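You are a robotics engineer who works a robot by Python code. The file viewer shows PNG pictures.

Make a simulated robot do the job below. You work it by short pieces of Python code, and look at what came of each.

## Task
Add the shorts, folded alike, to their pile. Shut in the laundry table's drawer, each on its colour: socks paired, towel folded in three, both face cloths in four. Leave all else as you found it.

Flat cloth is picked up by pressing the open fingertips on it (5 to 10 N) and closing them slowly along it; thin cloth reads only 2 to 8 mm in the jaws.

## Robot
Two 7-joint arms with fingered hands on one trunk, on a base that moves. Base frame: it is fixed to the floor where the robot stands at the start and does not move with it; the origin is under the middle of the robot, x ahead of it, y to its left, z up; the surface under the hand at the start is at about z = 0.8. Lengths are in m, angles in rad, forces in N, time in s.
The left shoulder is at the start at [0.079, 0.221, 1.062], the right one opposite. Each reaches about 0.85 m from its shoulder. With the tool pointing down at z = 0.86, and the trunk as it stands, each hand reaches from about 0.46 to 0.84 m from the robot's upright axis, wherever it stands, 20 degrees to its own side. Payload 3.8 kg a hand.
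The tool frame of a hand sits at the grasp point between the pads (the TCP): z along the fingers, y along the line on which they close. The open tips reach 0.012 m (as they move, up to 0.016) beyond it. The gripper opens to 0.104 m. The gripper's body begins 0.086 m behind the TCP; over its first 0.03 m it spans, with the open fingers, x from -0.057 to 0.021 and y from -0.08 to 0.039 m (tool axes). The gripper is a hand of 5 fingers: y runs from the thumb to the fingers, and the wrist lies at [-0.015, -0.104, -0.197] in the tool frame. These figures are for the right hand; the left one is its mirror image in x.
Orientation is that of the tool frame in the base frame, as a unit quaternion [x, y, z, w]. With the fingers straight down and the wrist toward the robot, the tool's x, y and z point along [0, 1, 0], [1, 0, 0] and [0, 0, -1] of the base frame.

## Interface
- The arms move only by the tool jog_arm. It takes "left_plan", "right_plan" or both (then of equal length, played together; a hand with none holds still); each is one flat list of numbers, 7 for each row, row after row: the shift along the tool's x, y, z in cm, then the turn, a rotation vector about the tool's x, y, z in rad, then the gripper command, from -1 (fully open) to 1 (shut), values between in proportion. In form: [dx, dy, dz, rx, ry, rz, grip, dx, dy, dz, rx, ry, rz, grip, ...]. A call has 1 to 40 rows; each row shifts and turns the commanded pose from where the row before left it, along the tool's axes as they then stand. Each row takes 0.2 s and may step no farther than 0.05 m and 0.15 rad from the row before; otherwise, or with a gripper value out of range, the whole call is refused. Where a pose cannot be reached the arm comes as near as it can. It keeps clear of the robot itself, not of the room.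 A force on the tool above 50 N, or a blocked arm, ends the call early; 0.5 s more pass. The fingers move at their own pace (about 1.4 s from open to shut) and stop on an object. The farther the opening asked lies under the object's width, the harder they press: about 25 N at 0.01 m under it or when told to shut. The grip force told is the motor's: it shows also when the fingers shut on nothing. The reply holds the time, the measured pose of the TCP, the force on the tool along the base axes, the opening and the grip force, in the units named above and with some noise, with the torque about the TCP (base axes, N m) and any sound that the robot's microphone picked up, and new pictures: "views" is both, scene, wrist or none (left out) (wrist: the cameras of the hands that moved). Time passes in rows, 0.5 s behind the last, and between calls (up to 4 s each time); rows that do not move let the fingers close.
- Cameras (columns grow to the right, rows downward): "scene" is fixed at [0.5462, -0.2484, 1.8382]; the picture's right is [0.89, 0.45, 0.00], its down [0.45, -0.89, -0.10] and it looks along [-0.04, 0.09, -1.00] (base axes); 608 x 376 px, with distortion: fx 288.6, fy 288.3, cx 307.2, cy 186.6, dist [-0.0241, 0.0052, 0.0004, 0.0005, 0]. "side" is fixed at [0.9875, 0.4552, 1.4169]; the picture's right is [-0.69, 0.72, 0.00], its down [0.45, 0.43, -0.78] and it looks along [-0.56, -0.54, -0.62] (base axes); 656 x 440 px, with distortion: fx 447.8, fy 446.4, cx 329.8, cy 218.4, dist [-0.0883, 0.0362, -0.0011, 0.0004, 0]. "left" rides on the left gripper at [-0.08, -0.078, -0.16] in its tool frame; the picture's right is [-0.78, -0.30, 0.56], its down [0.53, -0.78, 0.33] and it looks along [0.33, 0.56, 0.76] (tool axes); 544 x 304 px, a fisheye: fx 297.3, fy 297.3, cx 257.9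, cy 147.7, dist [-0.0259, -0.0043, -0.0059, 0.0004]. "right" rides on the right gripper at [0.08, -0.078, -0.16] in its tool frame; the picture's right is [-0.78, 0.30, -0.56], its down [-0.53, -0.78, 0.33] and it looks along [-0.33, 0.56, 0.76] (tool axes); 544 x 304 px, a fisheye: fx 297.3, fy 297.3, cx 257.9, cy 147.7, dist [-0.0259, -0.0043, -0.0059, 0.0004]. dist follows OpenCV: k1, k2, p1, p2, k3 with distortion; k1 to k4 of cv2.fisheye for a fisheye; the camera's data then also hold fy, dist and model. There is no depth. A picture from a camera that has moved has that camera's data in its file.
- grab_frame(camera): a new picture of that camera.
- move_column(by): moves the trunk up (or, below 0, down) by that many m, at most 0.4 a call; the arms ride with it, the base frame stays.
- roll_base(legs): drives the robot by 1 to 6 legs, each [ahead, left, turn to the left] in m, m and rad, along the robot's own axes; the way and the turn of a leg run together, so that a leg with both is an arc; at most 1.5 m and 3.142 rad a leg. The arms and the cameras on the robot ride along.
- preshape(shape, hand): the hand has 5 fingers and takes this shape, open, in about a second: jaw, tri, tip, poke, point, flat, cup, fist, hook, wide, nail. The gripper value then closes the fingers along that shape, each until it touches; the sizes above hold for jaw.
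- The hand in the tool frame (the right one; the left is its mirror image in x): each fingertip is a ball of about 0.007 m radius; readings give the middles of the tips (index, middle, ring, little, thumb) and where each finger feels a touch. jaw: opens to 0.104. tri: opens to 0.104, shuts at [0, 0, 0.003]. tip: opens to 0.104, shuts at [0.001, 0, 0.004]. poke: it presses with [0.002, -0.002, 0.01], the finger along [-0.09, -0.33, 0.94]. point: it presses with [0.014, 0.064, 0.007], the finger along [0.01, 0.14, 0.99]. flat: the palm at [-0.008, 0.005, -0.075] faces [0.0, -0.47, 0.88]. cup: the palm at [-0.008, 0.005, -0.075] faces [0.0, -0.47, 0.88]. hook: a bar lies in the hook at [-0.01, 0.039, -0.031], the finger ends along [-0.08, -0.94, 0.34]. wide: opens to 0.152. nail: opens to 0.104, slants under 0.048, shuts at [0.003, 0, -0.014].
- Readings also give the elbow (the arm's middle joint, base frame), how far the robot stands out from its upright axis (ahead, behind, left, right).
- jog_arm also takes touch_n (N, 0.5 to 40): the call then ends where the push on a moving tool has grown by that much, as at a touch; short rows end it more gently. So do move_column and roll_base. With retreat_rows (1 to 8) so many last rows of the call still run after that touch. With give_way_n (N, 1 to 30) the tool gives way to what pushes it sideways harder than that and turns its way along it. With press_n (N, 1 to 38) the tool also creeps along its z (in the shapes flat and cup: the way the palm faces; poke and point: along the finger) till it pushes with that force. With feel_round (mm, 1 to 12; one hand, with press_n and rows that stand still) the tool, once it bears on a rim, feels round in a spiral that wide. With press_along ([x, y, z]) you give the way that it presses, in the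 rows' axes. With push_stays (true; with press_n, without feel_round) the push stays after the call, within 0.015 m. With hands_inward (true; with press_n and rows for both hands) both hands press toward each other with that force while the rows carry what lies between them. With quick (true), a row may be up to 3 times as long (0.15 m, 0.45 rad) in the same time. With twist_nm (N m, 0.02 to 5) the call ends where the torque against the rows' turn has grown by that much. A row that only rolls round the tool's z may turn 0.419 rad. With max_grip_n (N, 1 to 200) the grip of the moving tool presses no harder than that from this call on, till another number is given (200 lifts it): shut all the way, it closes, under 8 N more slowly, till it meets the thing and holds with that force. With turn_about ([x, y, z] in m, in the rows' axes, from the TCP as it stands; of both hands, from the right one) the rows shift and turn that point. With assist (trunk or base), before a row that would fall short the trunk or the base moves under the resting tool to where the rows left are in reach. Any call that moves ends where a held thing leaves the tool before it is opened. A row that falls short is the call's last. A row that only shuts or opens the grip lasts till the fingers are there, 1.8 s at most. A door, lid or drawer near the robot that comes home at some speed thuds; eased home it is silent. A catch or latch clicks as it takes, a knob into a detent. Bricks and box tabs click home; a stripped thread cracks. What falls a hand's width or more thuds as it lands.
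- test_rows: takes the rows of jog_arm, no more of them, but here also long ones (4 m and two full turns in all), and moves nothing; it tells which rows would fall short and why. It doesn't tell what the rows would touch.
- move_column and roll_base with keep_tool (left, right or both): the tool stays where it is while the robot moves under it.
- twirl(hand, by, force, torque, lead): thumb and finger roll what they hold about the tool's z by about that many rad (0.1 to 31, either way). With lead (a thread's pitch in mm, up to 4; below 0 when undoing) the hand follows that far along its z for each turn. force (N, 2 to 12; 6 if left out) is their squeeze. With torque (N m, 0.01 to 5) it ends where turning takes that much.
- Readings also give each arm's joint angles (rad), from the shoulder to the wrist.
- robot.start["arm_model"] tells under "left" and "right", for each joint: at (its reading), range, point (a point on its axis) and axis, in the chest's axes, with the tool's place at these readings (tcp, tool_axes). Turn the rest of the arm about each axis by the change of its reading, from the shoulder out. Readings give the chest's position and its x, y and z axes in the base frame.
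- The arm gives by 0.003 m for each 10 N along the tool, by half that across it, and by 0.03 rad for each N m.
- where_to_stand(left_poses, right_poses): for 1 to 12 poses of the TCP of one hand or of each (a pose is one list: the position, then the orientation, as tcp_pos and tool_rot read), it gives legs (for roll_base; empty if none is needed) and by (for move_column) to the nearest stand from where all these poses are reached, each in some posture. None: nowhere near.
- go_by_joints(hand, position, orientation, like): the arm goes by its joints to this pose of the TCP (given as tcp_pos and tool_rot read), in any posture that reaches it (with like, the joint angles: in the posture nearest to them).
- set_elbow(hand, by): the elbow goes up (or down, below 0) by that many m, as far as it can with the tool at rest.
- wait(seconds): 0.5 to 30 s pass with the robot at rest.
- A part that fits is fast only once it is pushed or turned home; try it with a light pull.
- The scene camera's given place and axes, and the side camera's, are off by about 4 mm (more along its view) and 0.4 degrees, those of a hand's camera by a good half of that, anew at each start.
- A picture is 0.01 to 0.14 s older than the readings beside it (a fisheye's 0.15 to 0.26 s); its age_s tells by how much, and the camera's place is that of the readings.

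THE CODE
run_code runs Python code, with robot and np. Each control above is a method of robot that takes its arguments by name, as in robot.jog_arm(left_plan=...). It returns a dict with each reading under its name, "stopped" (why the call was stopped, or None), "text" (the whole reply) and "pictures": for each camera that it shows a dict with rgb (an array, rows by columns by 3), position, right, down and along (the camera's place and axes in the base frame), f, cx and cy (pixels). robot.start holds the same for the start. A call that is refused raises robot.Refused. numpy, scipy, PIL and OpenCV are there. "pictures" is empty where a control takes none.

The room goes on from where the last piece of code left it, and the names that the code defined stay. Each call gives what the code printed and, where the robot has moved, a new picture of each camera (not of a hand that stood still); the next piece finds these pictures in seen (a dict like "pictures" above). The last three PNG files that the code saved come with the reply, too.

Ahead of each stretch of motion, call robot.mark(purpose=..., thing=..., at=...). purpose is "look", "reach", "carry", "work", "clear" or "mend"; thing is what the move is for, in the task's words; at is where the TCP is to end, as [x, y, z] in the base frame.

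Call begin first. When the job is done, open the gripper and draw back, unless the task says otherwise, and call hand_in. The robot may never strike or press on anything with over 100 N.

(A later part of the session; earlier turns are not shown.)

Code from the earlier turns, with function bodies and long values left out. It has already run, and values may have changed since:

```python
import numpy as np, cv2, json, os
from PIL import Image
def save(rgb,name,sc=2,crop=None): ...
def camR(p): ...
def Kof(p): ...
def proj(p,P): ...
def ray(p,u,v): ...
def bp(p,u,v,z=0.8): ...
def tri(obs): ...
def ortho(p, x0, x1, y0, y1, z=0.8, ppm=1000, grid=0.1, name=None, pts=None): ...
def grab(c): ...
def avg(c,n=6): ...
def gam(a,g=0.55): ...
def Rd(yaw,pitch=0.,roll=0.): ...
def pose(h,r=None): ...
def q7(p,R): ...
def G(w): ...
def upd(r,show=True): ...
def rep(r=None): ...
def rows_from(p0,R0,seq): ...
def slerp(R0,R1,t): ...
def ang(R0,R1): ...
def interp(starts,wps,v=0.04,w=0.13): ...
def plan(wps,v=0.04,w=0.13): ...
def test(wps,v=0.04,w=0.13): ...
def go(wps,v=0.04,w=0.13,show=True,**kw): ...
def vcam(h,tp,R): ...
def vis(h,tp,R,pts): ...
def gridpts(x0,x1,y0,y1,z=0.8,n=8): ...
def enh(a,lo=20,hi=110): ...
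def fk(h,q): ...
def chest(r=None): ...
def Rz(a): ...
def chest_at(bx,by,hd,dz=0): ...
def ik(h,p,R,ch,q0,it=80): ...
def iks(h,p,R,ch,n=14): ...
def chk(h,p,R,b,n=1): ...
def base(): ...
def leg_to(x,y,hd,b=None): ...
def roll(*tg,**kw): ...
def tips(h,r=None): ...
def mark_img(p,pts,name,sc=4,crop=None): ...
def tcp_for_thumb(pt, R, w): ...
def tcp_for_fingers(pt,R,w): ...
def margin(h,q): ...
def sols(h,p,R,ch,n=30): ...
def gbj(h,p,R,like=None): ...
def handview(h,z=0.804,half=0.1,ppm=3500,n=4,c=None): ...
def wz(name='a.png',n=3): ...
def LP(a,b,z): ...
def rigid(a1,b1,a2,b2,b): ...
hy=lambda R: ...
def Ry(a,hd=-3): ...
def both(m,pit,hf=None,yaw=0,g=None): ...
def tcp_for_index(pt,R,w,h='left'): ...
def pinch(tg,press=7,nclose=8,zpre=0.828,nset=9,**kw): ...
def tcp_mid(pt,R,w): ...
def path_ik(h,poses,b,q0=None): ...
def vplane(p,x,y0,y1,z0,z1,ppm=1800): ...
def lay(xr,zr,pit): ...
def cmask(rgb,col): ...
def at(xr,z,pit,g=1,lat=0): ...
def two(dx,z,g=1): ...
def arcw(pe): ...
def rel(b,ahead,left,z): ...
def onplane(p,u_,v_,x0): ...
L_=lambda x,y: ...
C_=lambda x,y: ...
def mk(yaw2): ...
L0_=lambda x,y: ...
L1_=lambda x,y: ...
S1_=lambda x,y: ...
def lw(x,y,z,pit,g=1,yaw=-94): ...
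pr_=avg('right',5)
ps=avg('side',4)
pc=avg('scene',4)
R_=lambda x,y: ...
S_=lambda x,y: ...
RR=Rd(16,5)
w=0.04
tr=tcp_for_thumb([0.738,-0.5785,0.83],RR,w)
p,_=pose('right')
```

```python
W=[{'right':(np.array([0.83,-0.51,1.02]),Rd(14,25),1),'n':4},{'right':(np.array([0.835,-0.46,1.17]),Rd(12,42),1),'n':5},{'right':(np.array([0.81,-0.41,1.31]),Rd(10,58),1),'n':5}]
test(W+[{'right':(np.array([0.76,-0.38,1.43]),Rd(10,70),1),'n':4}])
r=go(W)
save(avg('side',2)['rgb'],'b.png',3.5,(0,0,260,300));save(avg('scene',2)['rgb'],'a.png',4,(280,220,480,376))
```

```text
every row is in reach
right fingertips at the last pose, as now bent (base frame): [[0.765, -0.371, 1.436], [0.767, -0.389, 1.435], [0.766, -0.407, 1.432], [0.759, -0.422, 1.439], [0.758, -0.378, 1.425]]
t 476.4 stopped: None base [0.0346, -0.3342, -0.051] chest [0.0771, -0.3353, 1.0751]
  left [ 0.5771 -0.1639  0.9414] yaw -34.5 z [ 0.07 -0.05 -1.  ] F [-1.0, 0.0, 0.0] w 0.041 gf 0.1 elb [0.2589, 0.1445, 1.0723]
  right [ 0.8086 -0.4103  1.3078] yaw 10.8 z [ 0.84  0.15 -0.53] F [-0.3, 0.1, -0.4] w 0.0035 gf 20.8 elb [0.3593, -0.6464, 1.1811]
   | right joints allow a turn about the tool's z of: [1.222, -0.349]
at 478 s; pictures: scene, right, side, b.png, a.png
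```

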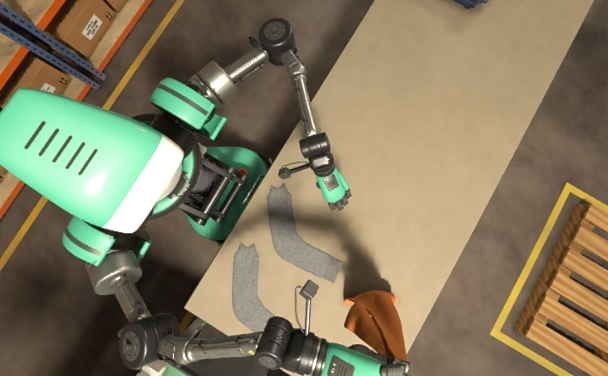

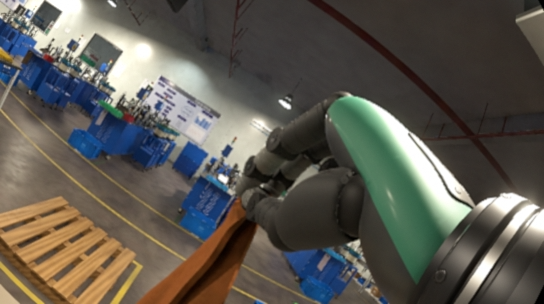

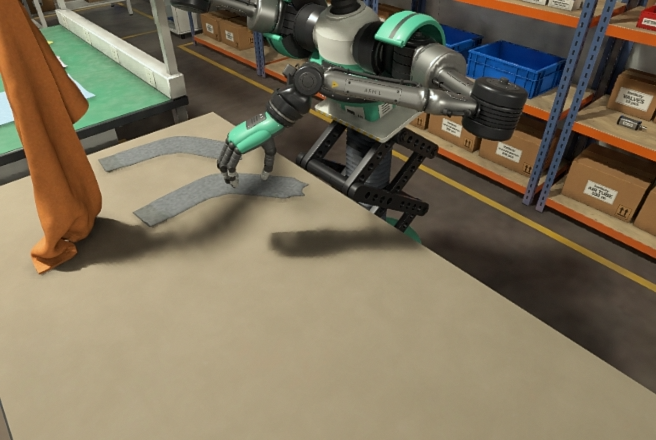

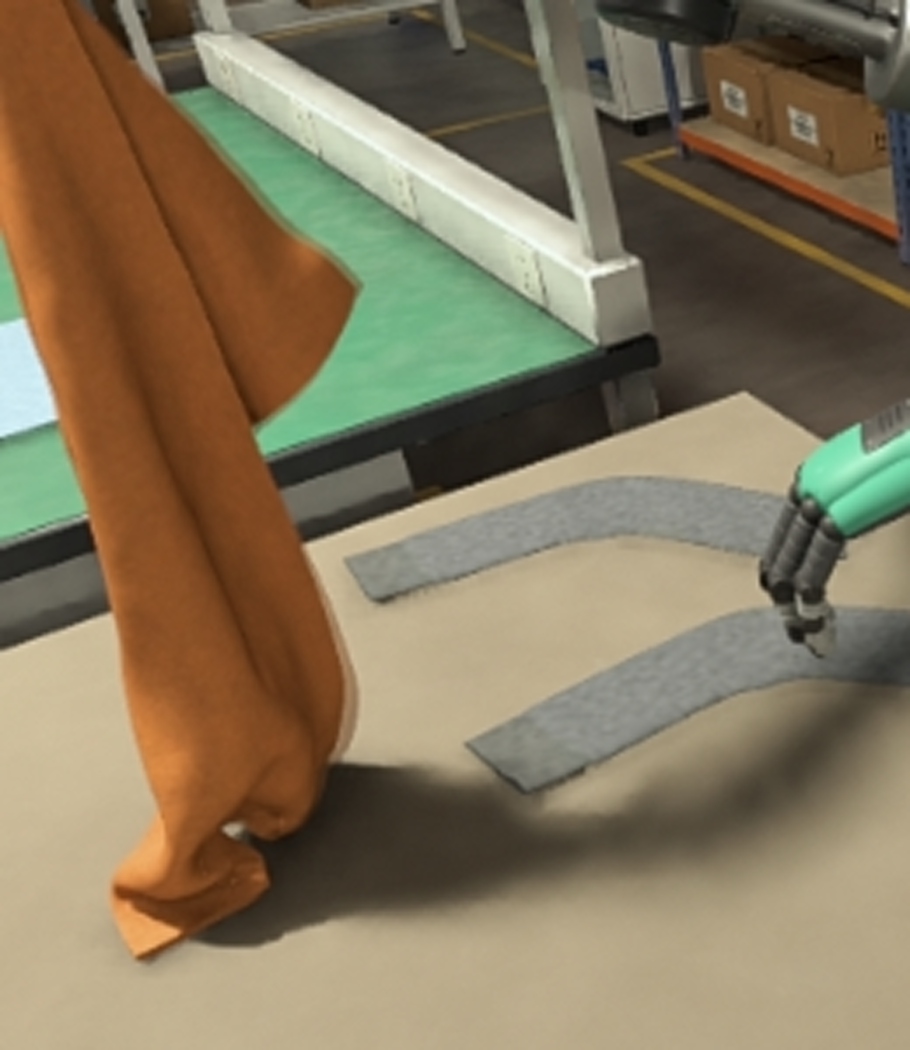

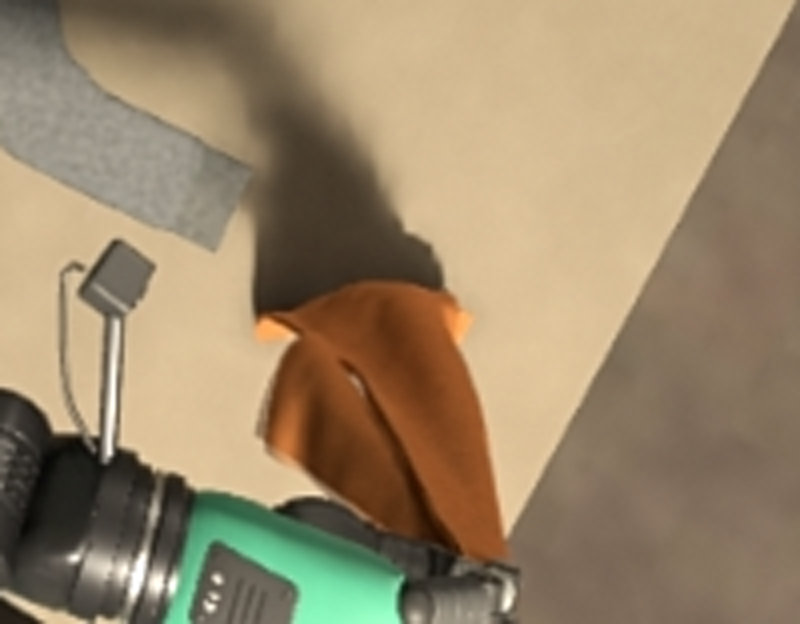

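```python
ps=avg('side',2);pc=avg('scene',2);pl_=avg('left',2)
save(gam(ps['rgb'],0.7),'b.png',7,(0,0,130,150))
im=gam(pc['rgb'],0.7)
d=ray(ps,102,82);o=np.array(ps['position']);pts=np.array([o+d*t for t in np.arange(0.85,1.25,0.05)]);print(pts.round(3))
mark_img({**pc,'rgb':im},pts,'a.png',9,(320,280,420,376));save(gam(pl_['rgb'],0.7),'c.png',2)
```

```text
[[ 0.741 -0.311  1.143]
 [ 0.727 -0.356  1.127]
 [ 0.712 -0.401  1.111]
 [ 0.698 -0.446  1.095]
 [ 0.683 -0.491  1.079]
 [ 0.669 -0.536  1.063]
 [ 0.654 -0.581  1.047]
 [ 0.64  -0.626  1.031]]
at 482 s; pictures: b.png, a.png, c.png
```

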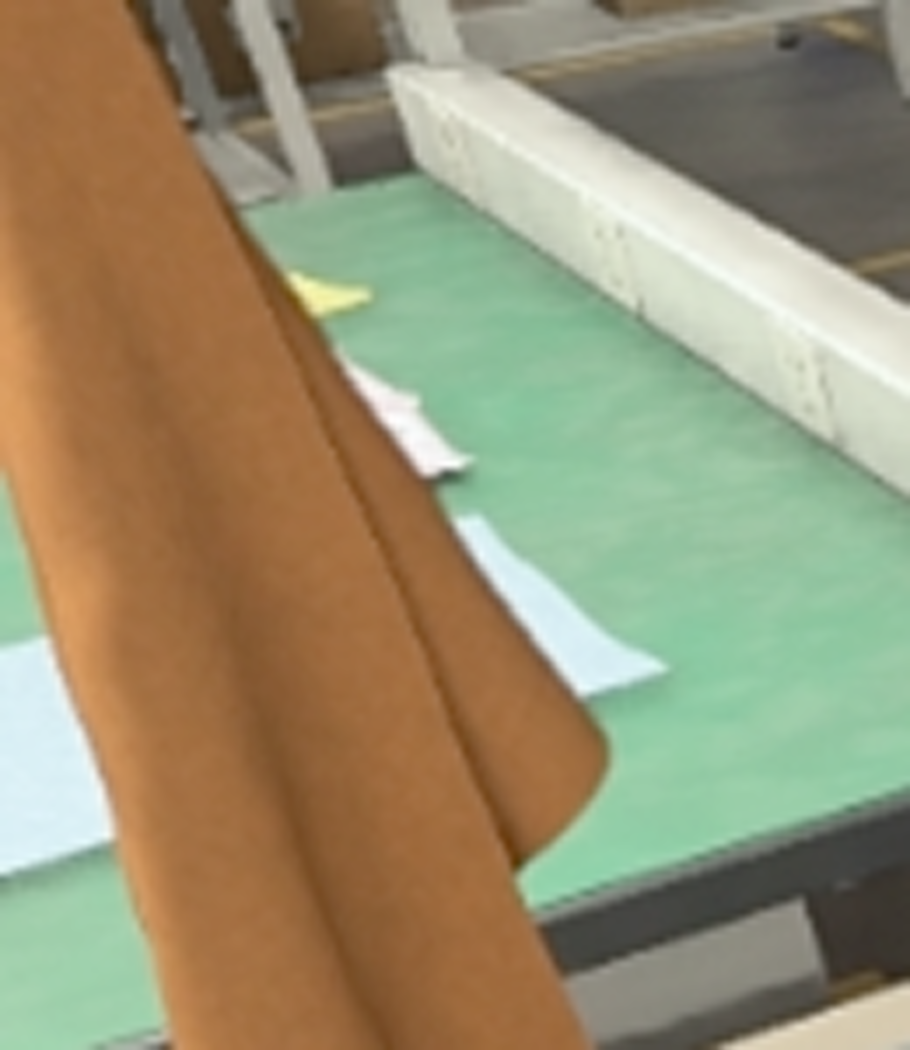

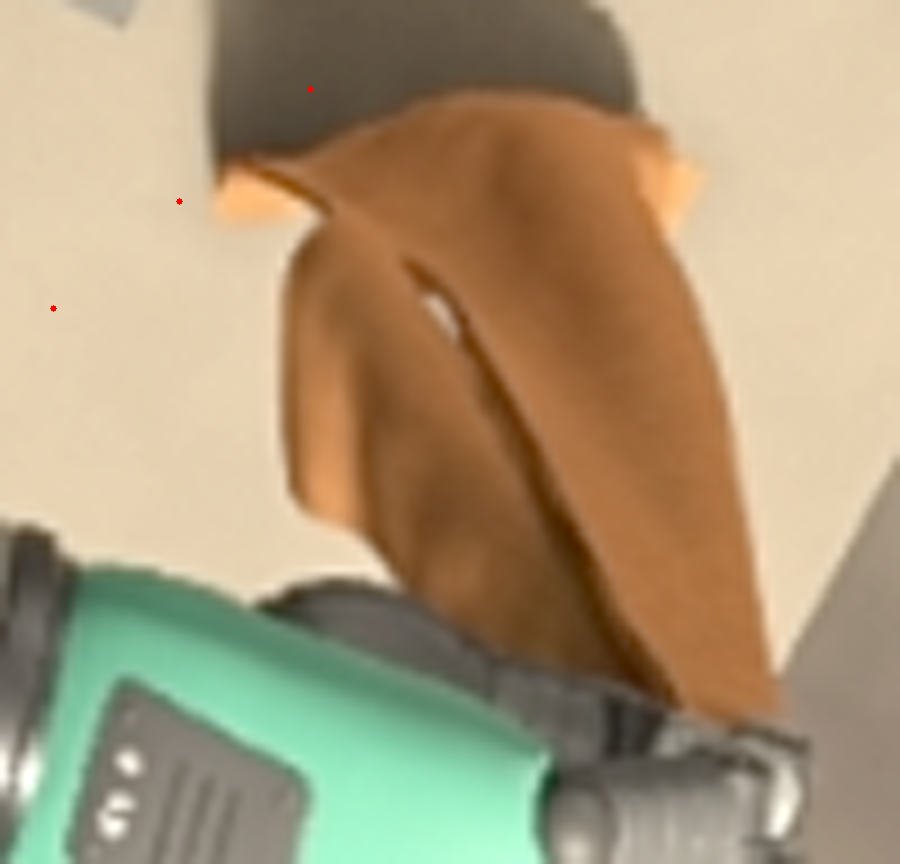

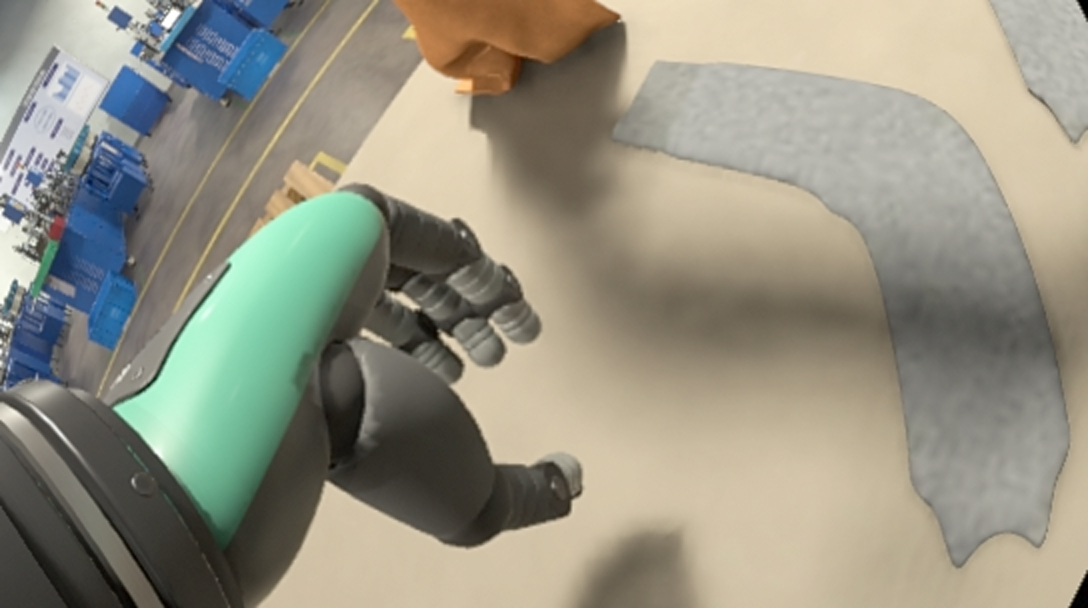

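```python
W=[{'right':(np.array([0.79,-0.385,1.39]),Rd(3,66),1),'left':(np.array([0.55,-0.16,0.99]),Rd(-30,25),G(0.06)),'n':3},
   {'right':(np.array([0.745,-0.34,1.45]),Rd(-8,72),1),'left':(np.array([0.53,-0.17,1.06]),Rd(-25,45),G(0.06)),'n':3}]
test(W)
r=go(W)
r=robot.wait(seconds=1.0);upd(r,False)
ps=avg('side',2);pc=avg('scene',2);pl_=avg('left',2)
save(gam(ps['rgb'],0.7),'b.png',3.5,(0,0,260,300));save(gam(pc['rgb'],0.7),'a.png',5,(290,220,470,376));save(gam(pl_['rgb'],0.7),'c.png',2.5)
```

```text
left hand would fall short: row 6 (row 6: joint 4 at its end (1 is at the shoulder); short by 0.025 m and 0.122 rad; the last pose is in reach with the trunk moved by -0.1 m; with assist the robot looks for a place from which the rows are in reach)
left fingertips at the last pose, as now bent (base frame): [[0.548, -0.185, 1.076], [0.555, -0.17, 1.076], [0.56, -0.153, 1.08], [0.56, -0.137, 1.089], [0.514, -0.163, 1.038]]
right fingertips at the last pose, as now bent (base frame): [[0.752, -0.333, 1.455], [0.753, -0.352, 1.458], [0.743, -0.368, 1.453], [0.731, -0.38, 1.459], [0.746, -0.339, 1.451]]
t 485.2 stopped: None base [0.0345, -0.3342, -0.051] chest [0.0771, -0.3348, 1.0747]
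  left [ 0.5384 -0.1652  1.0317] yaw -27.2 z [ 0.54 -0.27 -0.8 ] F [0.2, -0.1, -0.2] w 0.0575 gf 0.1 elb [0.1416, 0.1759, 1.0721]
  right [ 0.7578 -0.3561  1.4294] yaw -5.2 z [ 0.94 -0.07 -0.34] F [-0.6, -0.4, -1.0] w 0.0034 gf 20.5 elb [0.3467, -0.5648, 1.2263]
   | left hand out of reach, approached as far as the arm can: row 5 (row 5: joint 4 at its end (1 is at the shoulder); short by 0.005 m and 0.017 rad)
   | left joints allow a turn about the tool's z of: [0.175, 0.0]
   | right joints allow a turn about the tool's z of: [0.524, -0.698]
at 487 s; pictures: scene, right, left, side, b.png, a.png, c.png
```

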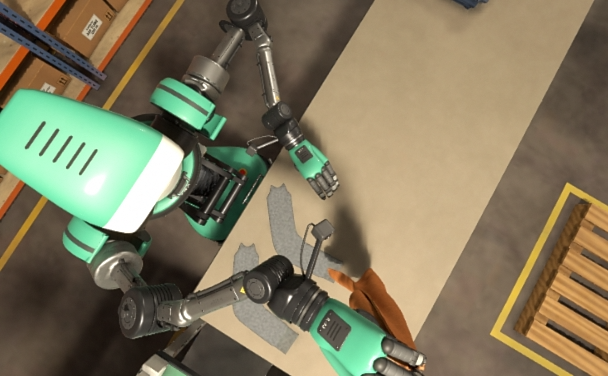

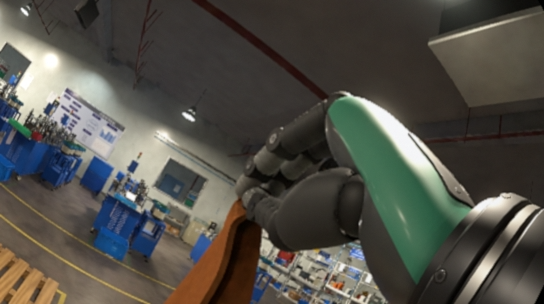

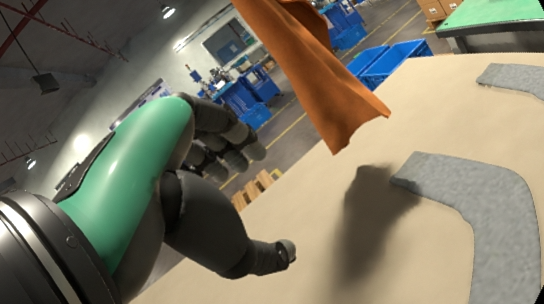

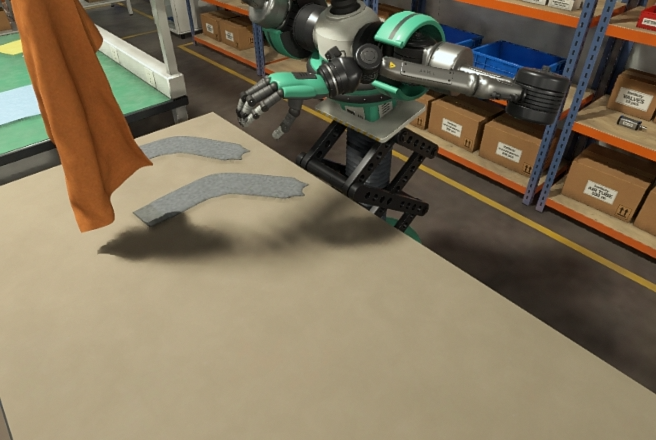

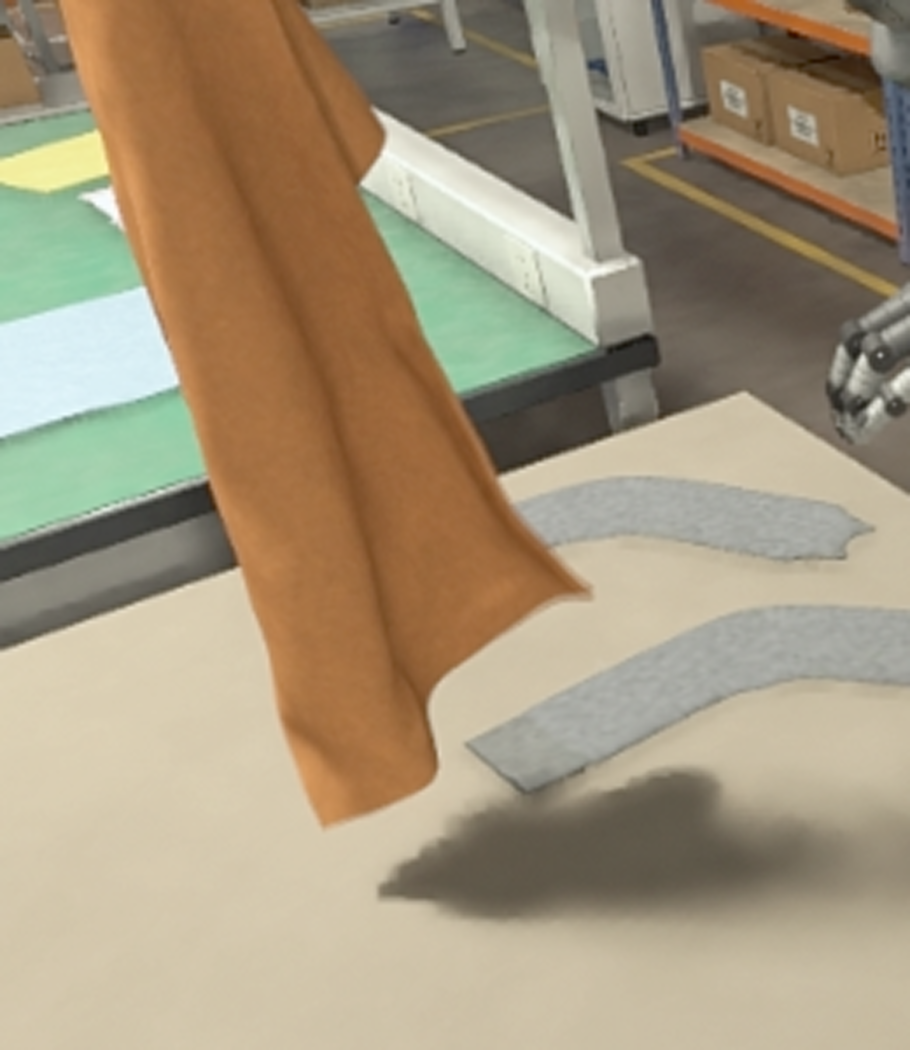

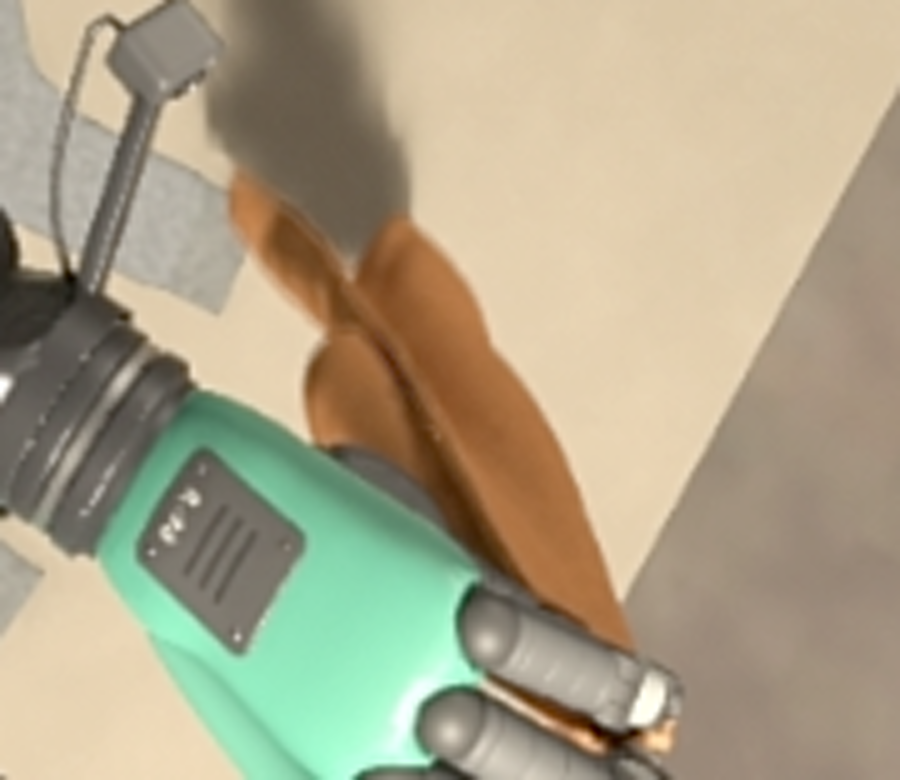

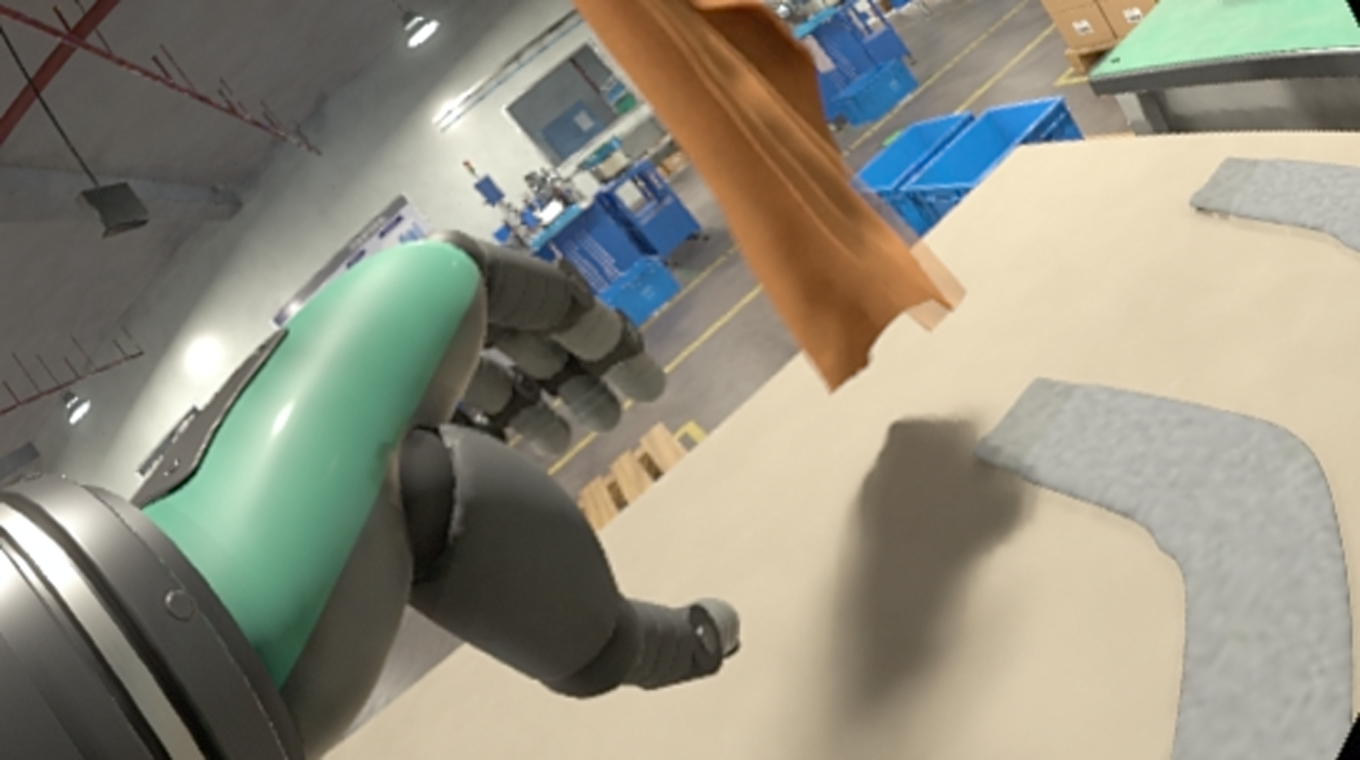

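```python
b=base();B=(b[0],b[1],np.degrees(b[2]))
for a,l,z,yw,pit in [(0.70,-0.15,1.44,-40,70),(0.66,-0.2,1.44,-60,70),(0.62,-0.2,1.44,-75,70),(0.6,-0.25,1.44,-90,70),(0.6,-0.2,1.44,-75,55)]:
    R=Rd(yw+B[2],pit);print(a,l,yw,pit,end=' ')
    path_ik('right',[(rel(b,a,l,z),R)],B)
print([ (np.round(j['range'],2)) for j in robot.start['arm_model']['right']['joints']] if 'joints' in robot.start['arm_model']['right'] else robot.start['arm_model']['right'].keys())
```

```text
0.7 -0.15 -40 70    right [ 0.726 -0.52   1.44 ] [ 2.47  0.07 -1.53  0.78  0.19 -1.4   1.09] err 0.000 m 0.47 [ 0.34 -0.56  1.24]
0.66 -0.2 -60 70    right [ 0.684 -0.568  1.44 ] [ 2.49 -0.02 -1.63  0.62  0.12 -1.61  1.04] err 0.000 m 0.39 [ 0.33 -0.54  1.24]
0.62 -0.2 -75 70    right [ 0.644 -0.566  1.44 ] [ 2.47 -0.28 -1.73  0.19  0.07 -1.65  0.96] err 0.003 m 0.12 [ 0.33 -0.46  1.22]
0.6 -0.25 -90 70    right [ 0.621 -0.614  1.44 ] [ 2.47 -0.12 -1.83  0.37  0.03 -1.85  0.92] err 0.018 m 0.16 [ 0.34 -0.51  1.23]
0.6 -0.2 -75 55    right [ 0.624 -0.565  1.44 ] [ 2.57 -0.17 -1.65  0.37  0.24 -1.86  0.92] err 0.022 m 0.15 [ 0.31 -0.49  1.25]
dict_keys(['at', 'range', 'point', 'axis', 'slides', 'tcp', 'tool_axes'])
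at 487 s; pictures: none, as the robot has not moved
```

```python
import inspect
rep()
ps=avg('scene',3); pd_=avg('side',3); pl=avg('left',3)
save(ps['rgb'],'s.png',2); save(pd_['rgb'],'d.png',2); save(pl['rgb'],'l.png',2)
```

```text
t 486.3 stopped: None base [0.0346, -0.3342, -0.051] chest [0.0774, -0.3353, 1.0747]
  left [ 0.5391 -0.1652  1.0333] yaw -27.3 z [ 0.53 -0.27 -0.8 ] F [0.5, 0.2, -0.7] w 0.0575 gf 0.1 elb [0.1438, 0.1776, 1.0726]
  right [ 0.7595 -0.3552  1.4293] yaw -4.9 z [ 0.94 -0.07 -0.34] F [-0.7, 0.1, -0.5] w 0.0034 gf 20.1 elb [0.3467, -0.5648, 1.2263]
at 492 s; pictures: s.png, d.png, l.png
```

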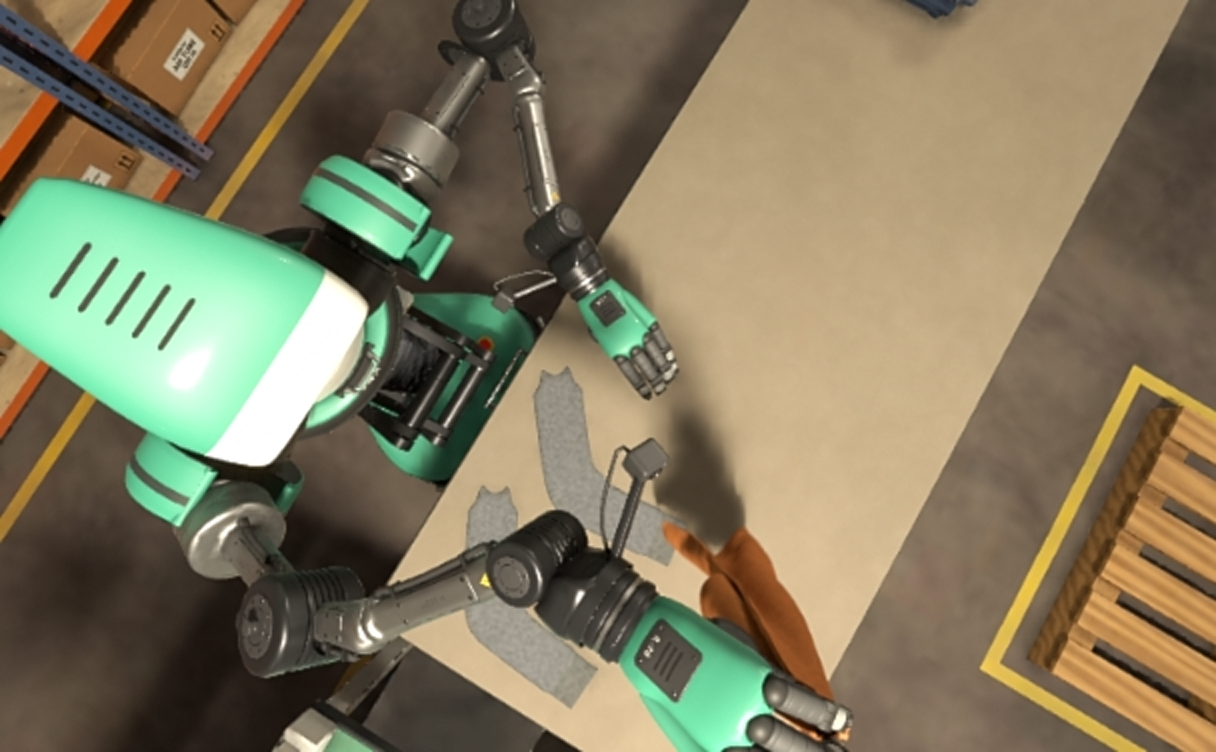

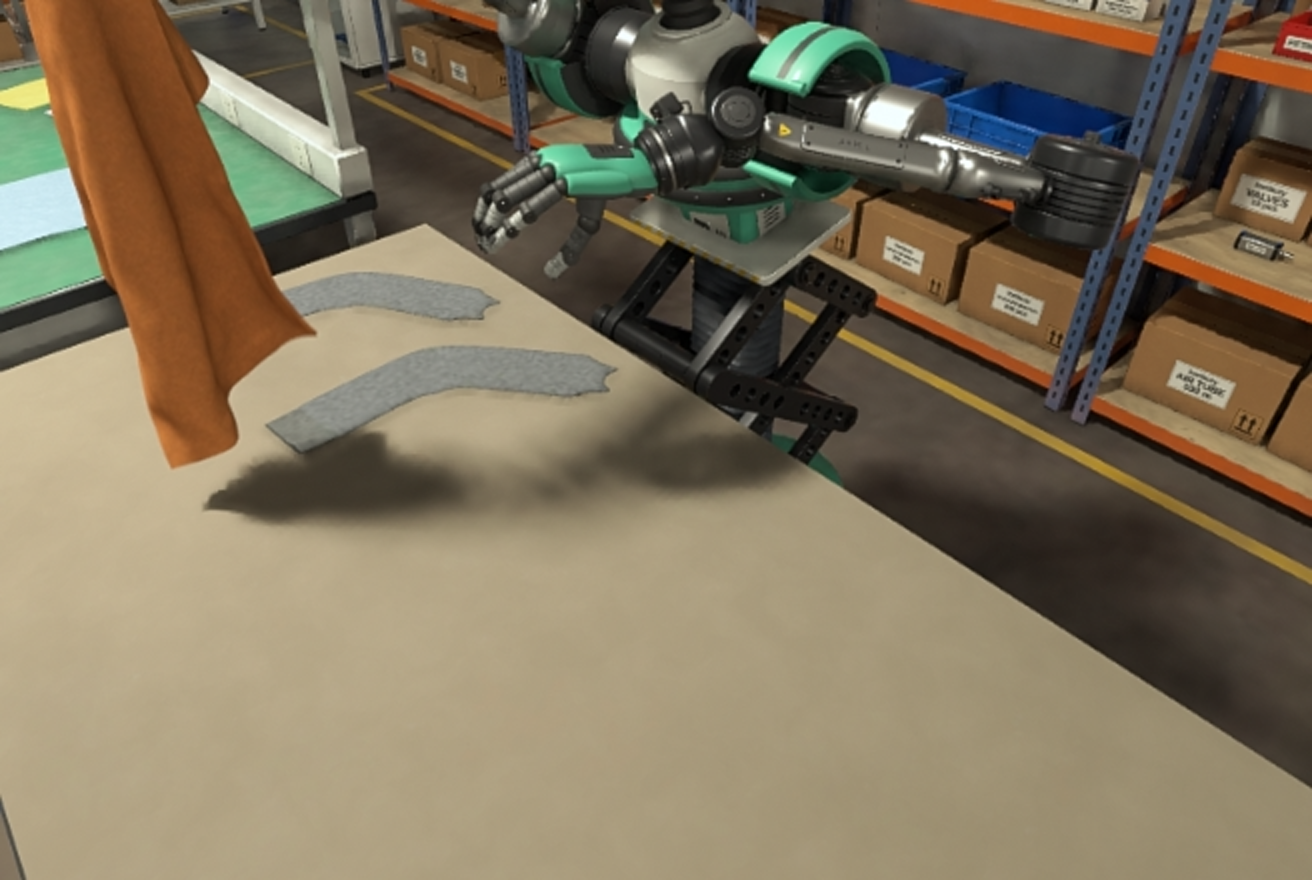

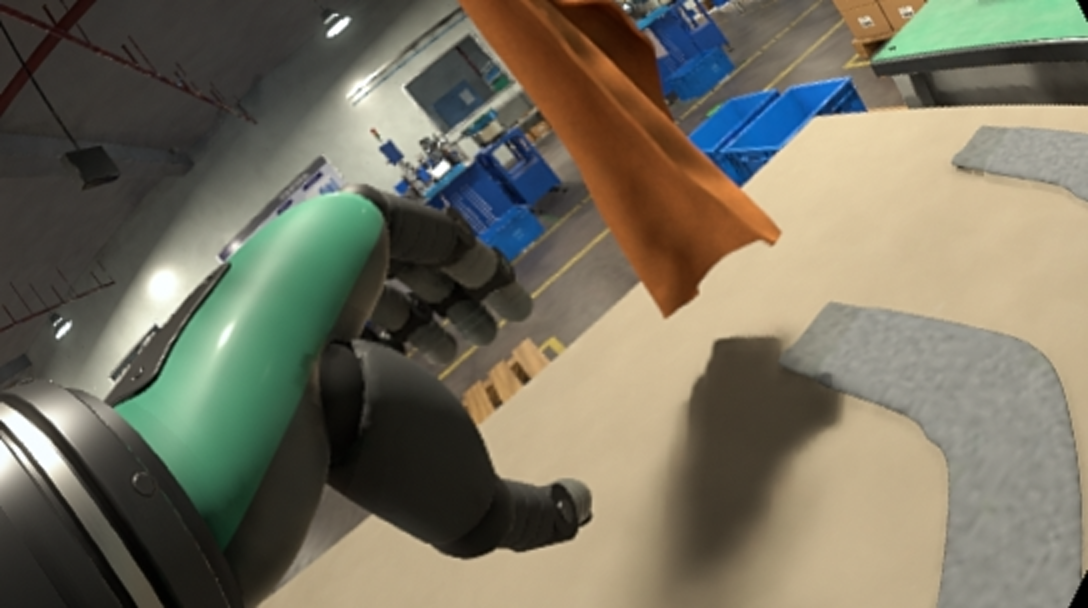

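```python
pr=avg('right',4)
save(gam(pr['rgb'],0.7),'r.png',3)
save(gam(pl['rgb'],0.6),'l.png',5,crop=(200,0,420,180))
save(gam(pd_['rgb'],0.6),'d.png',4,crop=(0,0,200,260))
print(pose('right'))
```

```text
(array([ 0.7595, -0.3552,  1.4293]), array([[ 0.0795,  0.3436,  0.9357],
       [ 0.9968, -0.0294, -0.0739],
       [ 0.0021,  0.9387, -0.3449]]))
at 495 s; pictures: r.png, l.png, d.png
```

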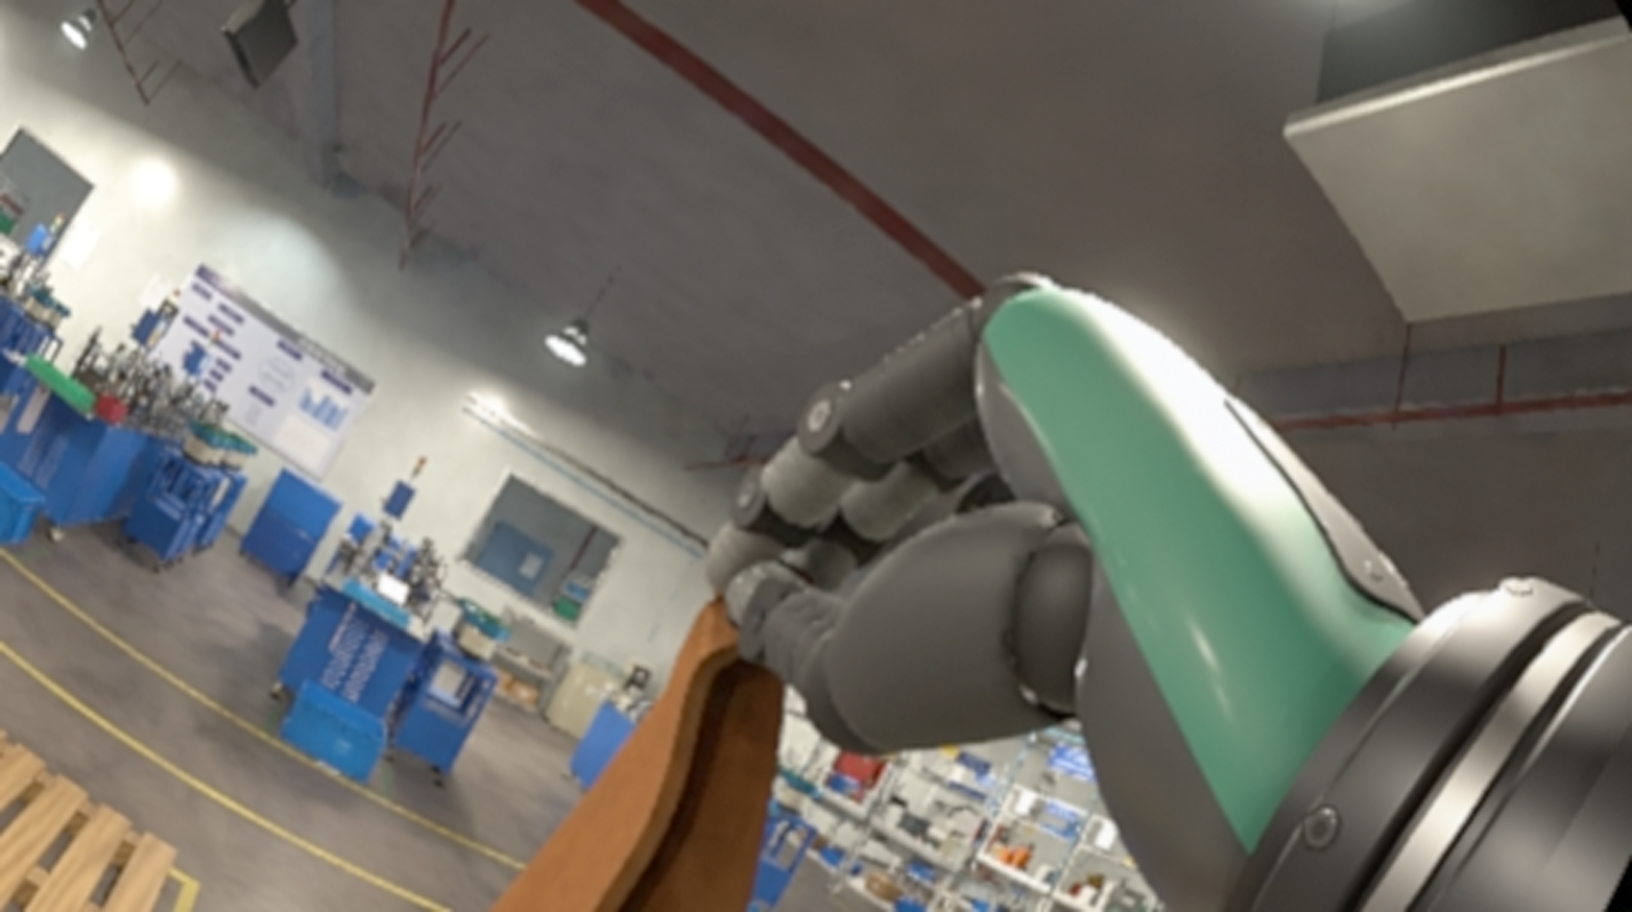

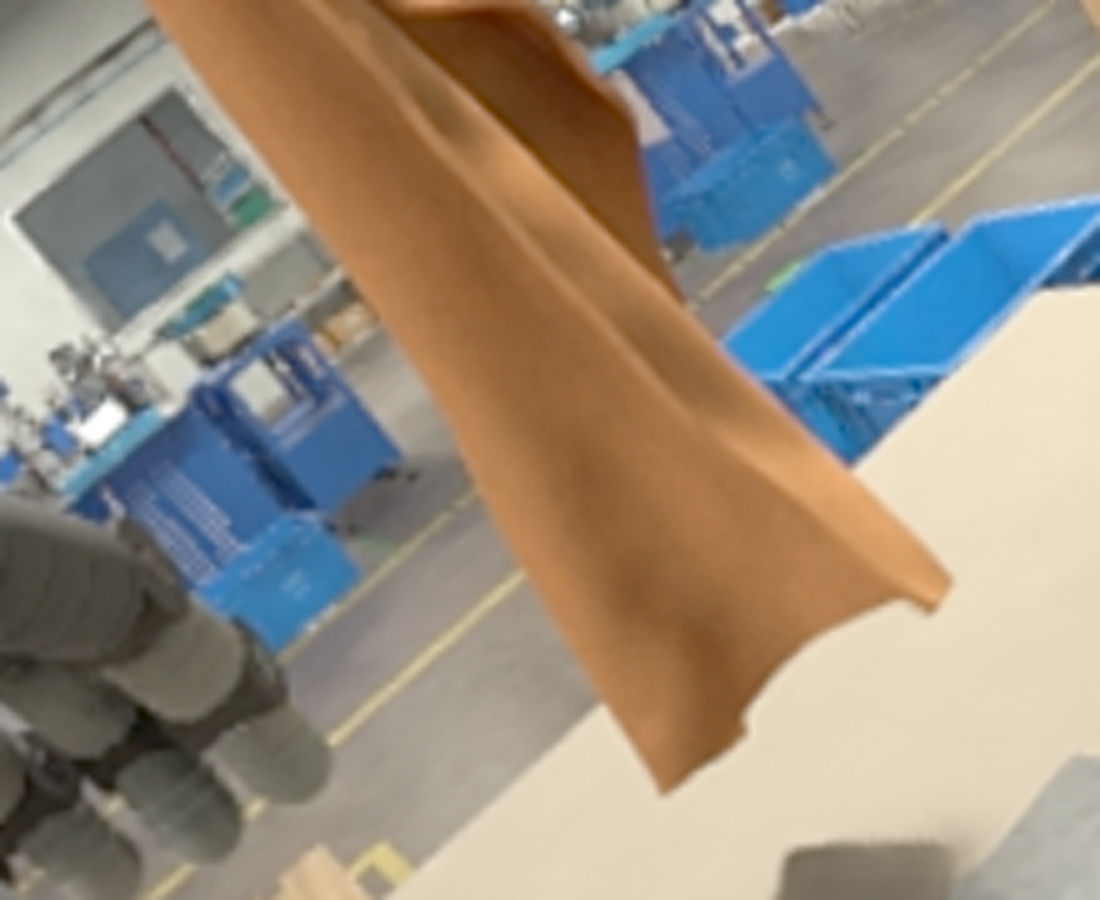

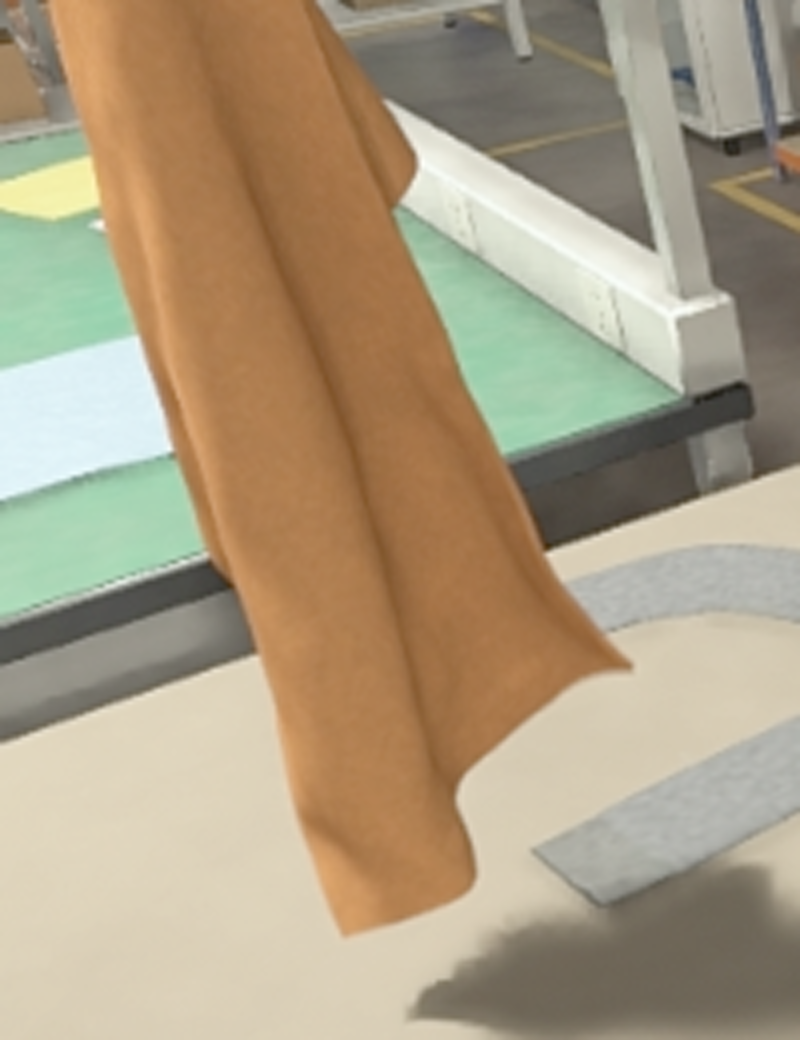

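```python
save(gam(ps['rgb'],0.6),'s.png',10,crop=(315,240,415,340))
save(gam(pl['rgb'],0.6),'l.png',10,crop=(310,70,410,170))
save(gam(pd_['rgb'],0.6),'d.png',10,crop=(75,130,175,240))
```

```text
at 495 s; pictures: s.png, l.png, d.png
```

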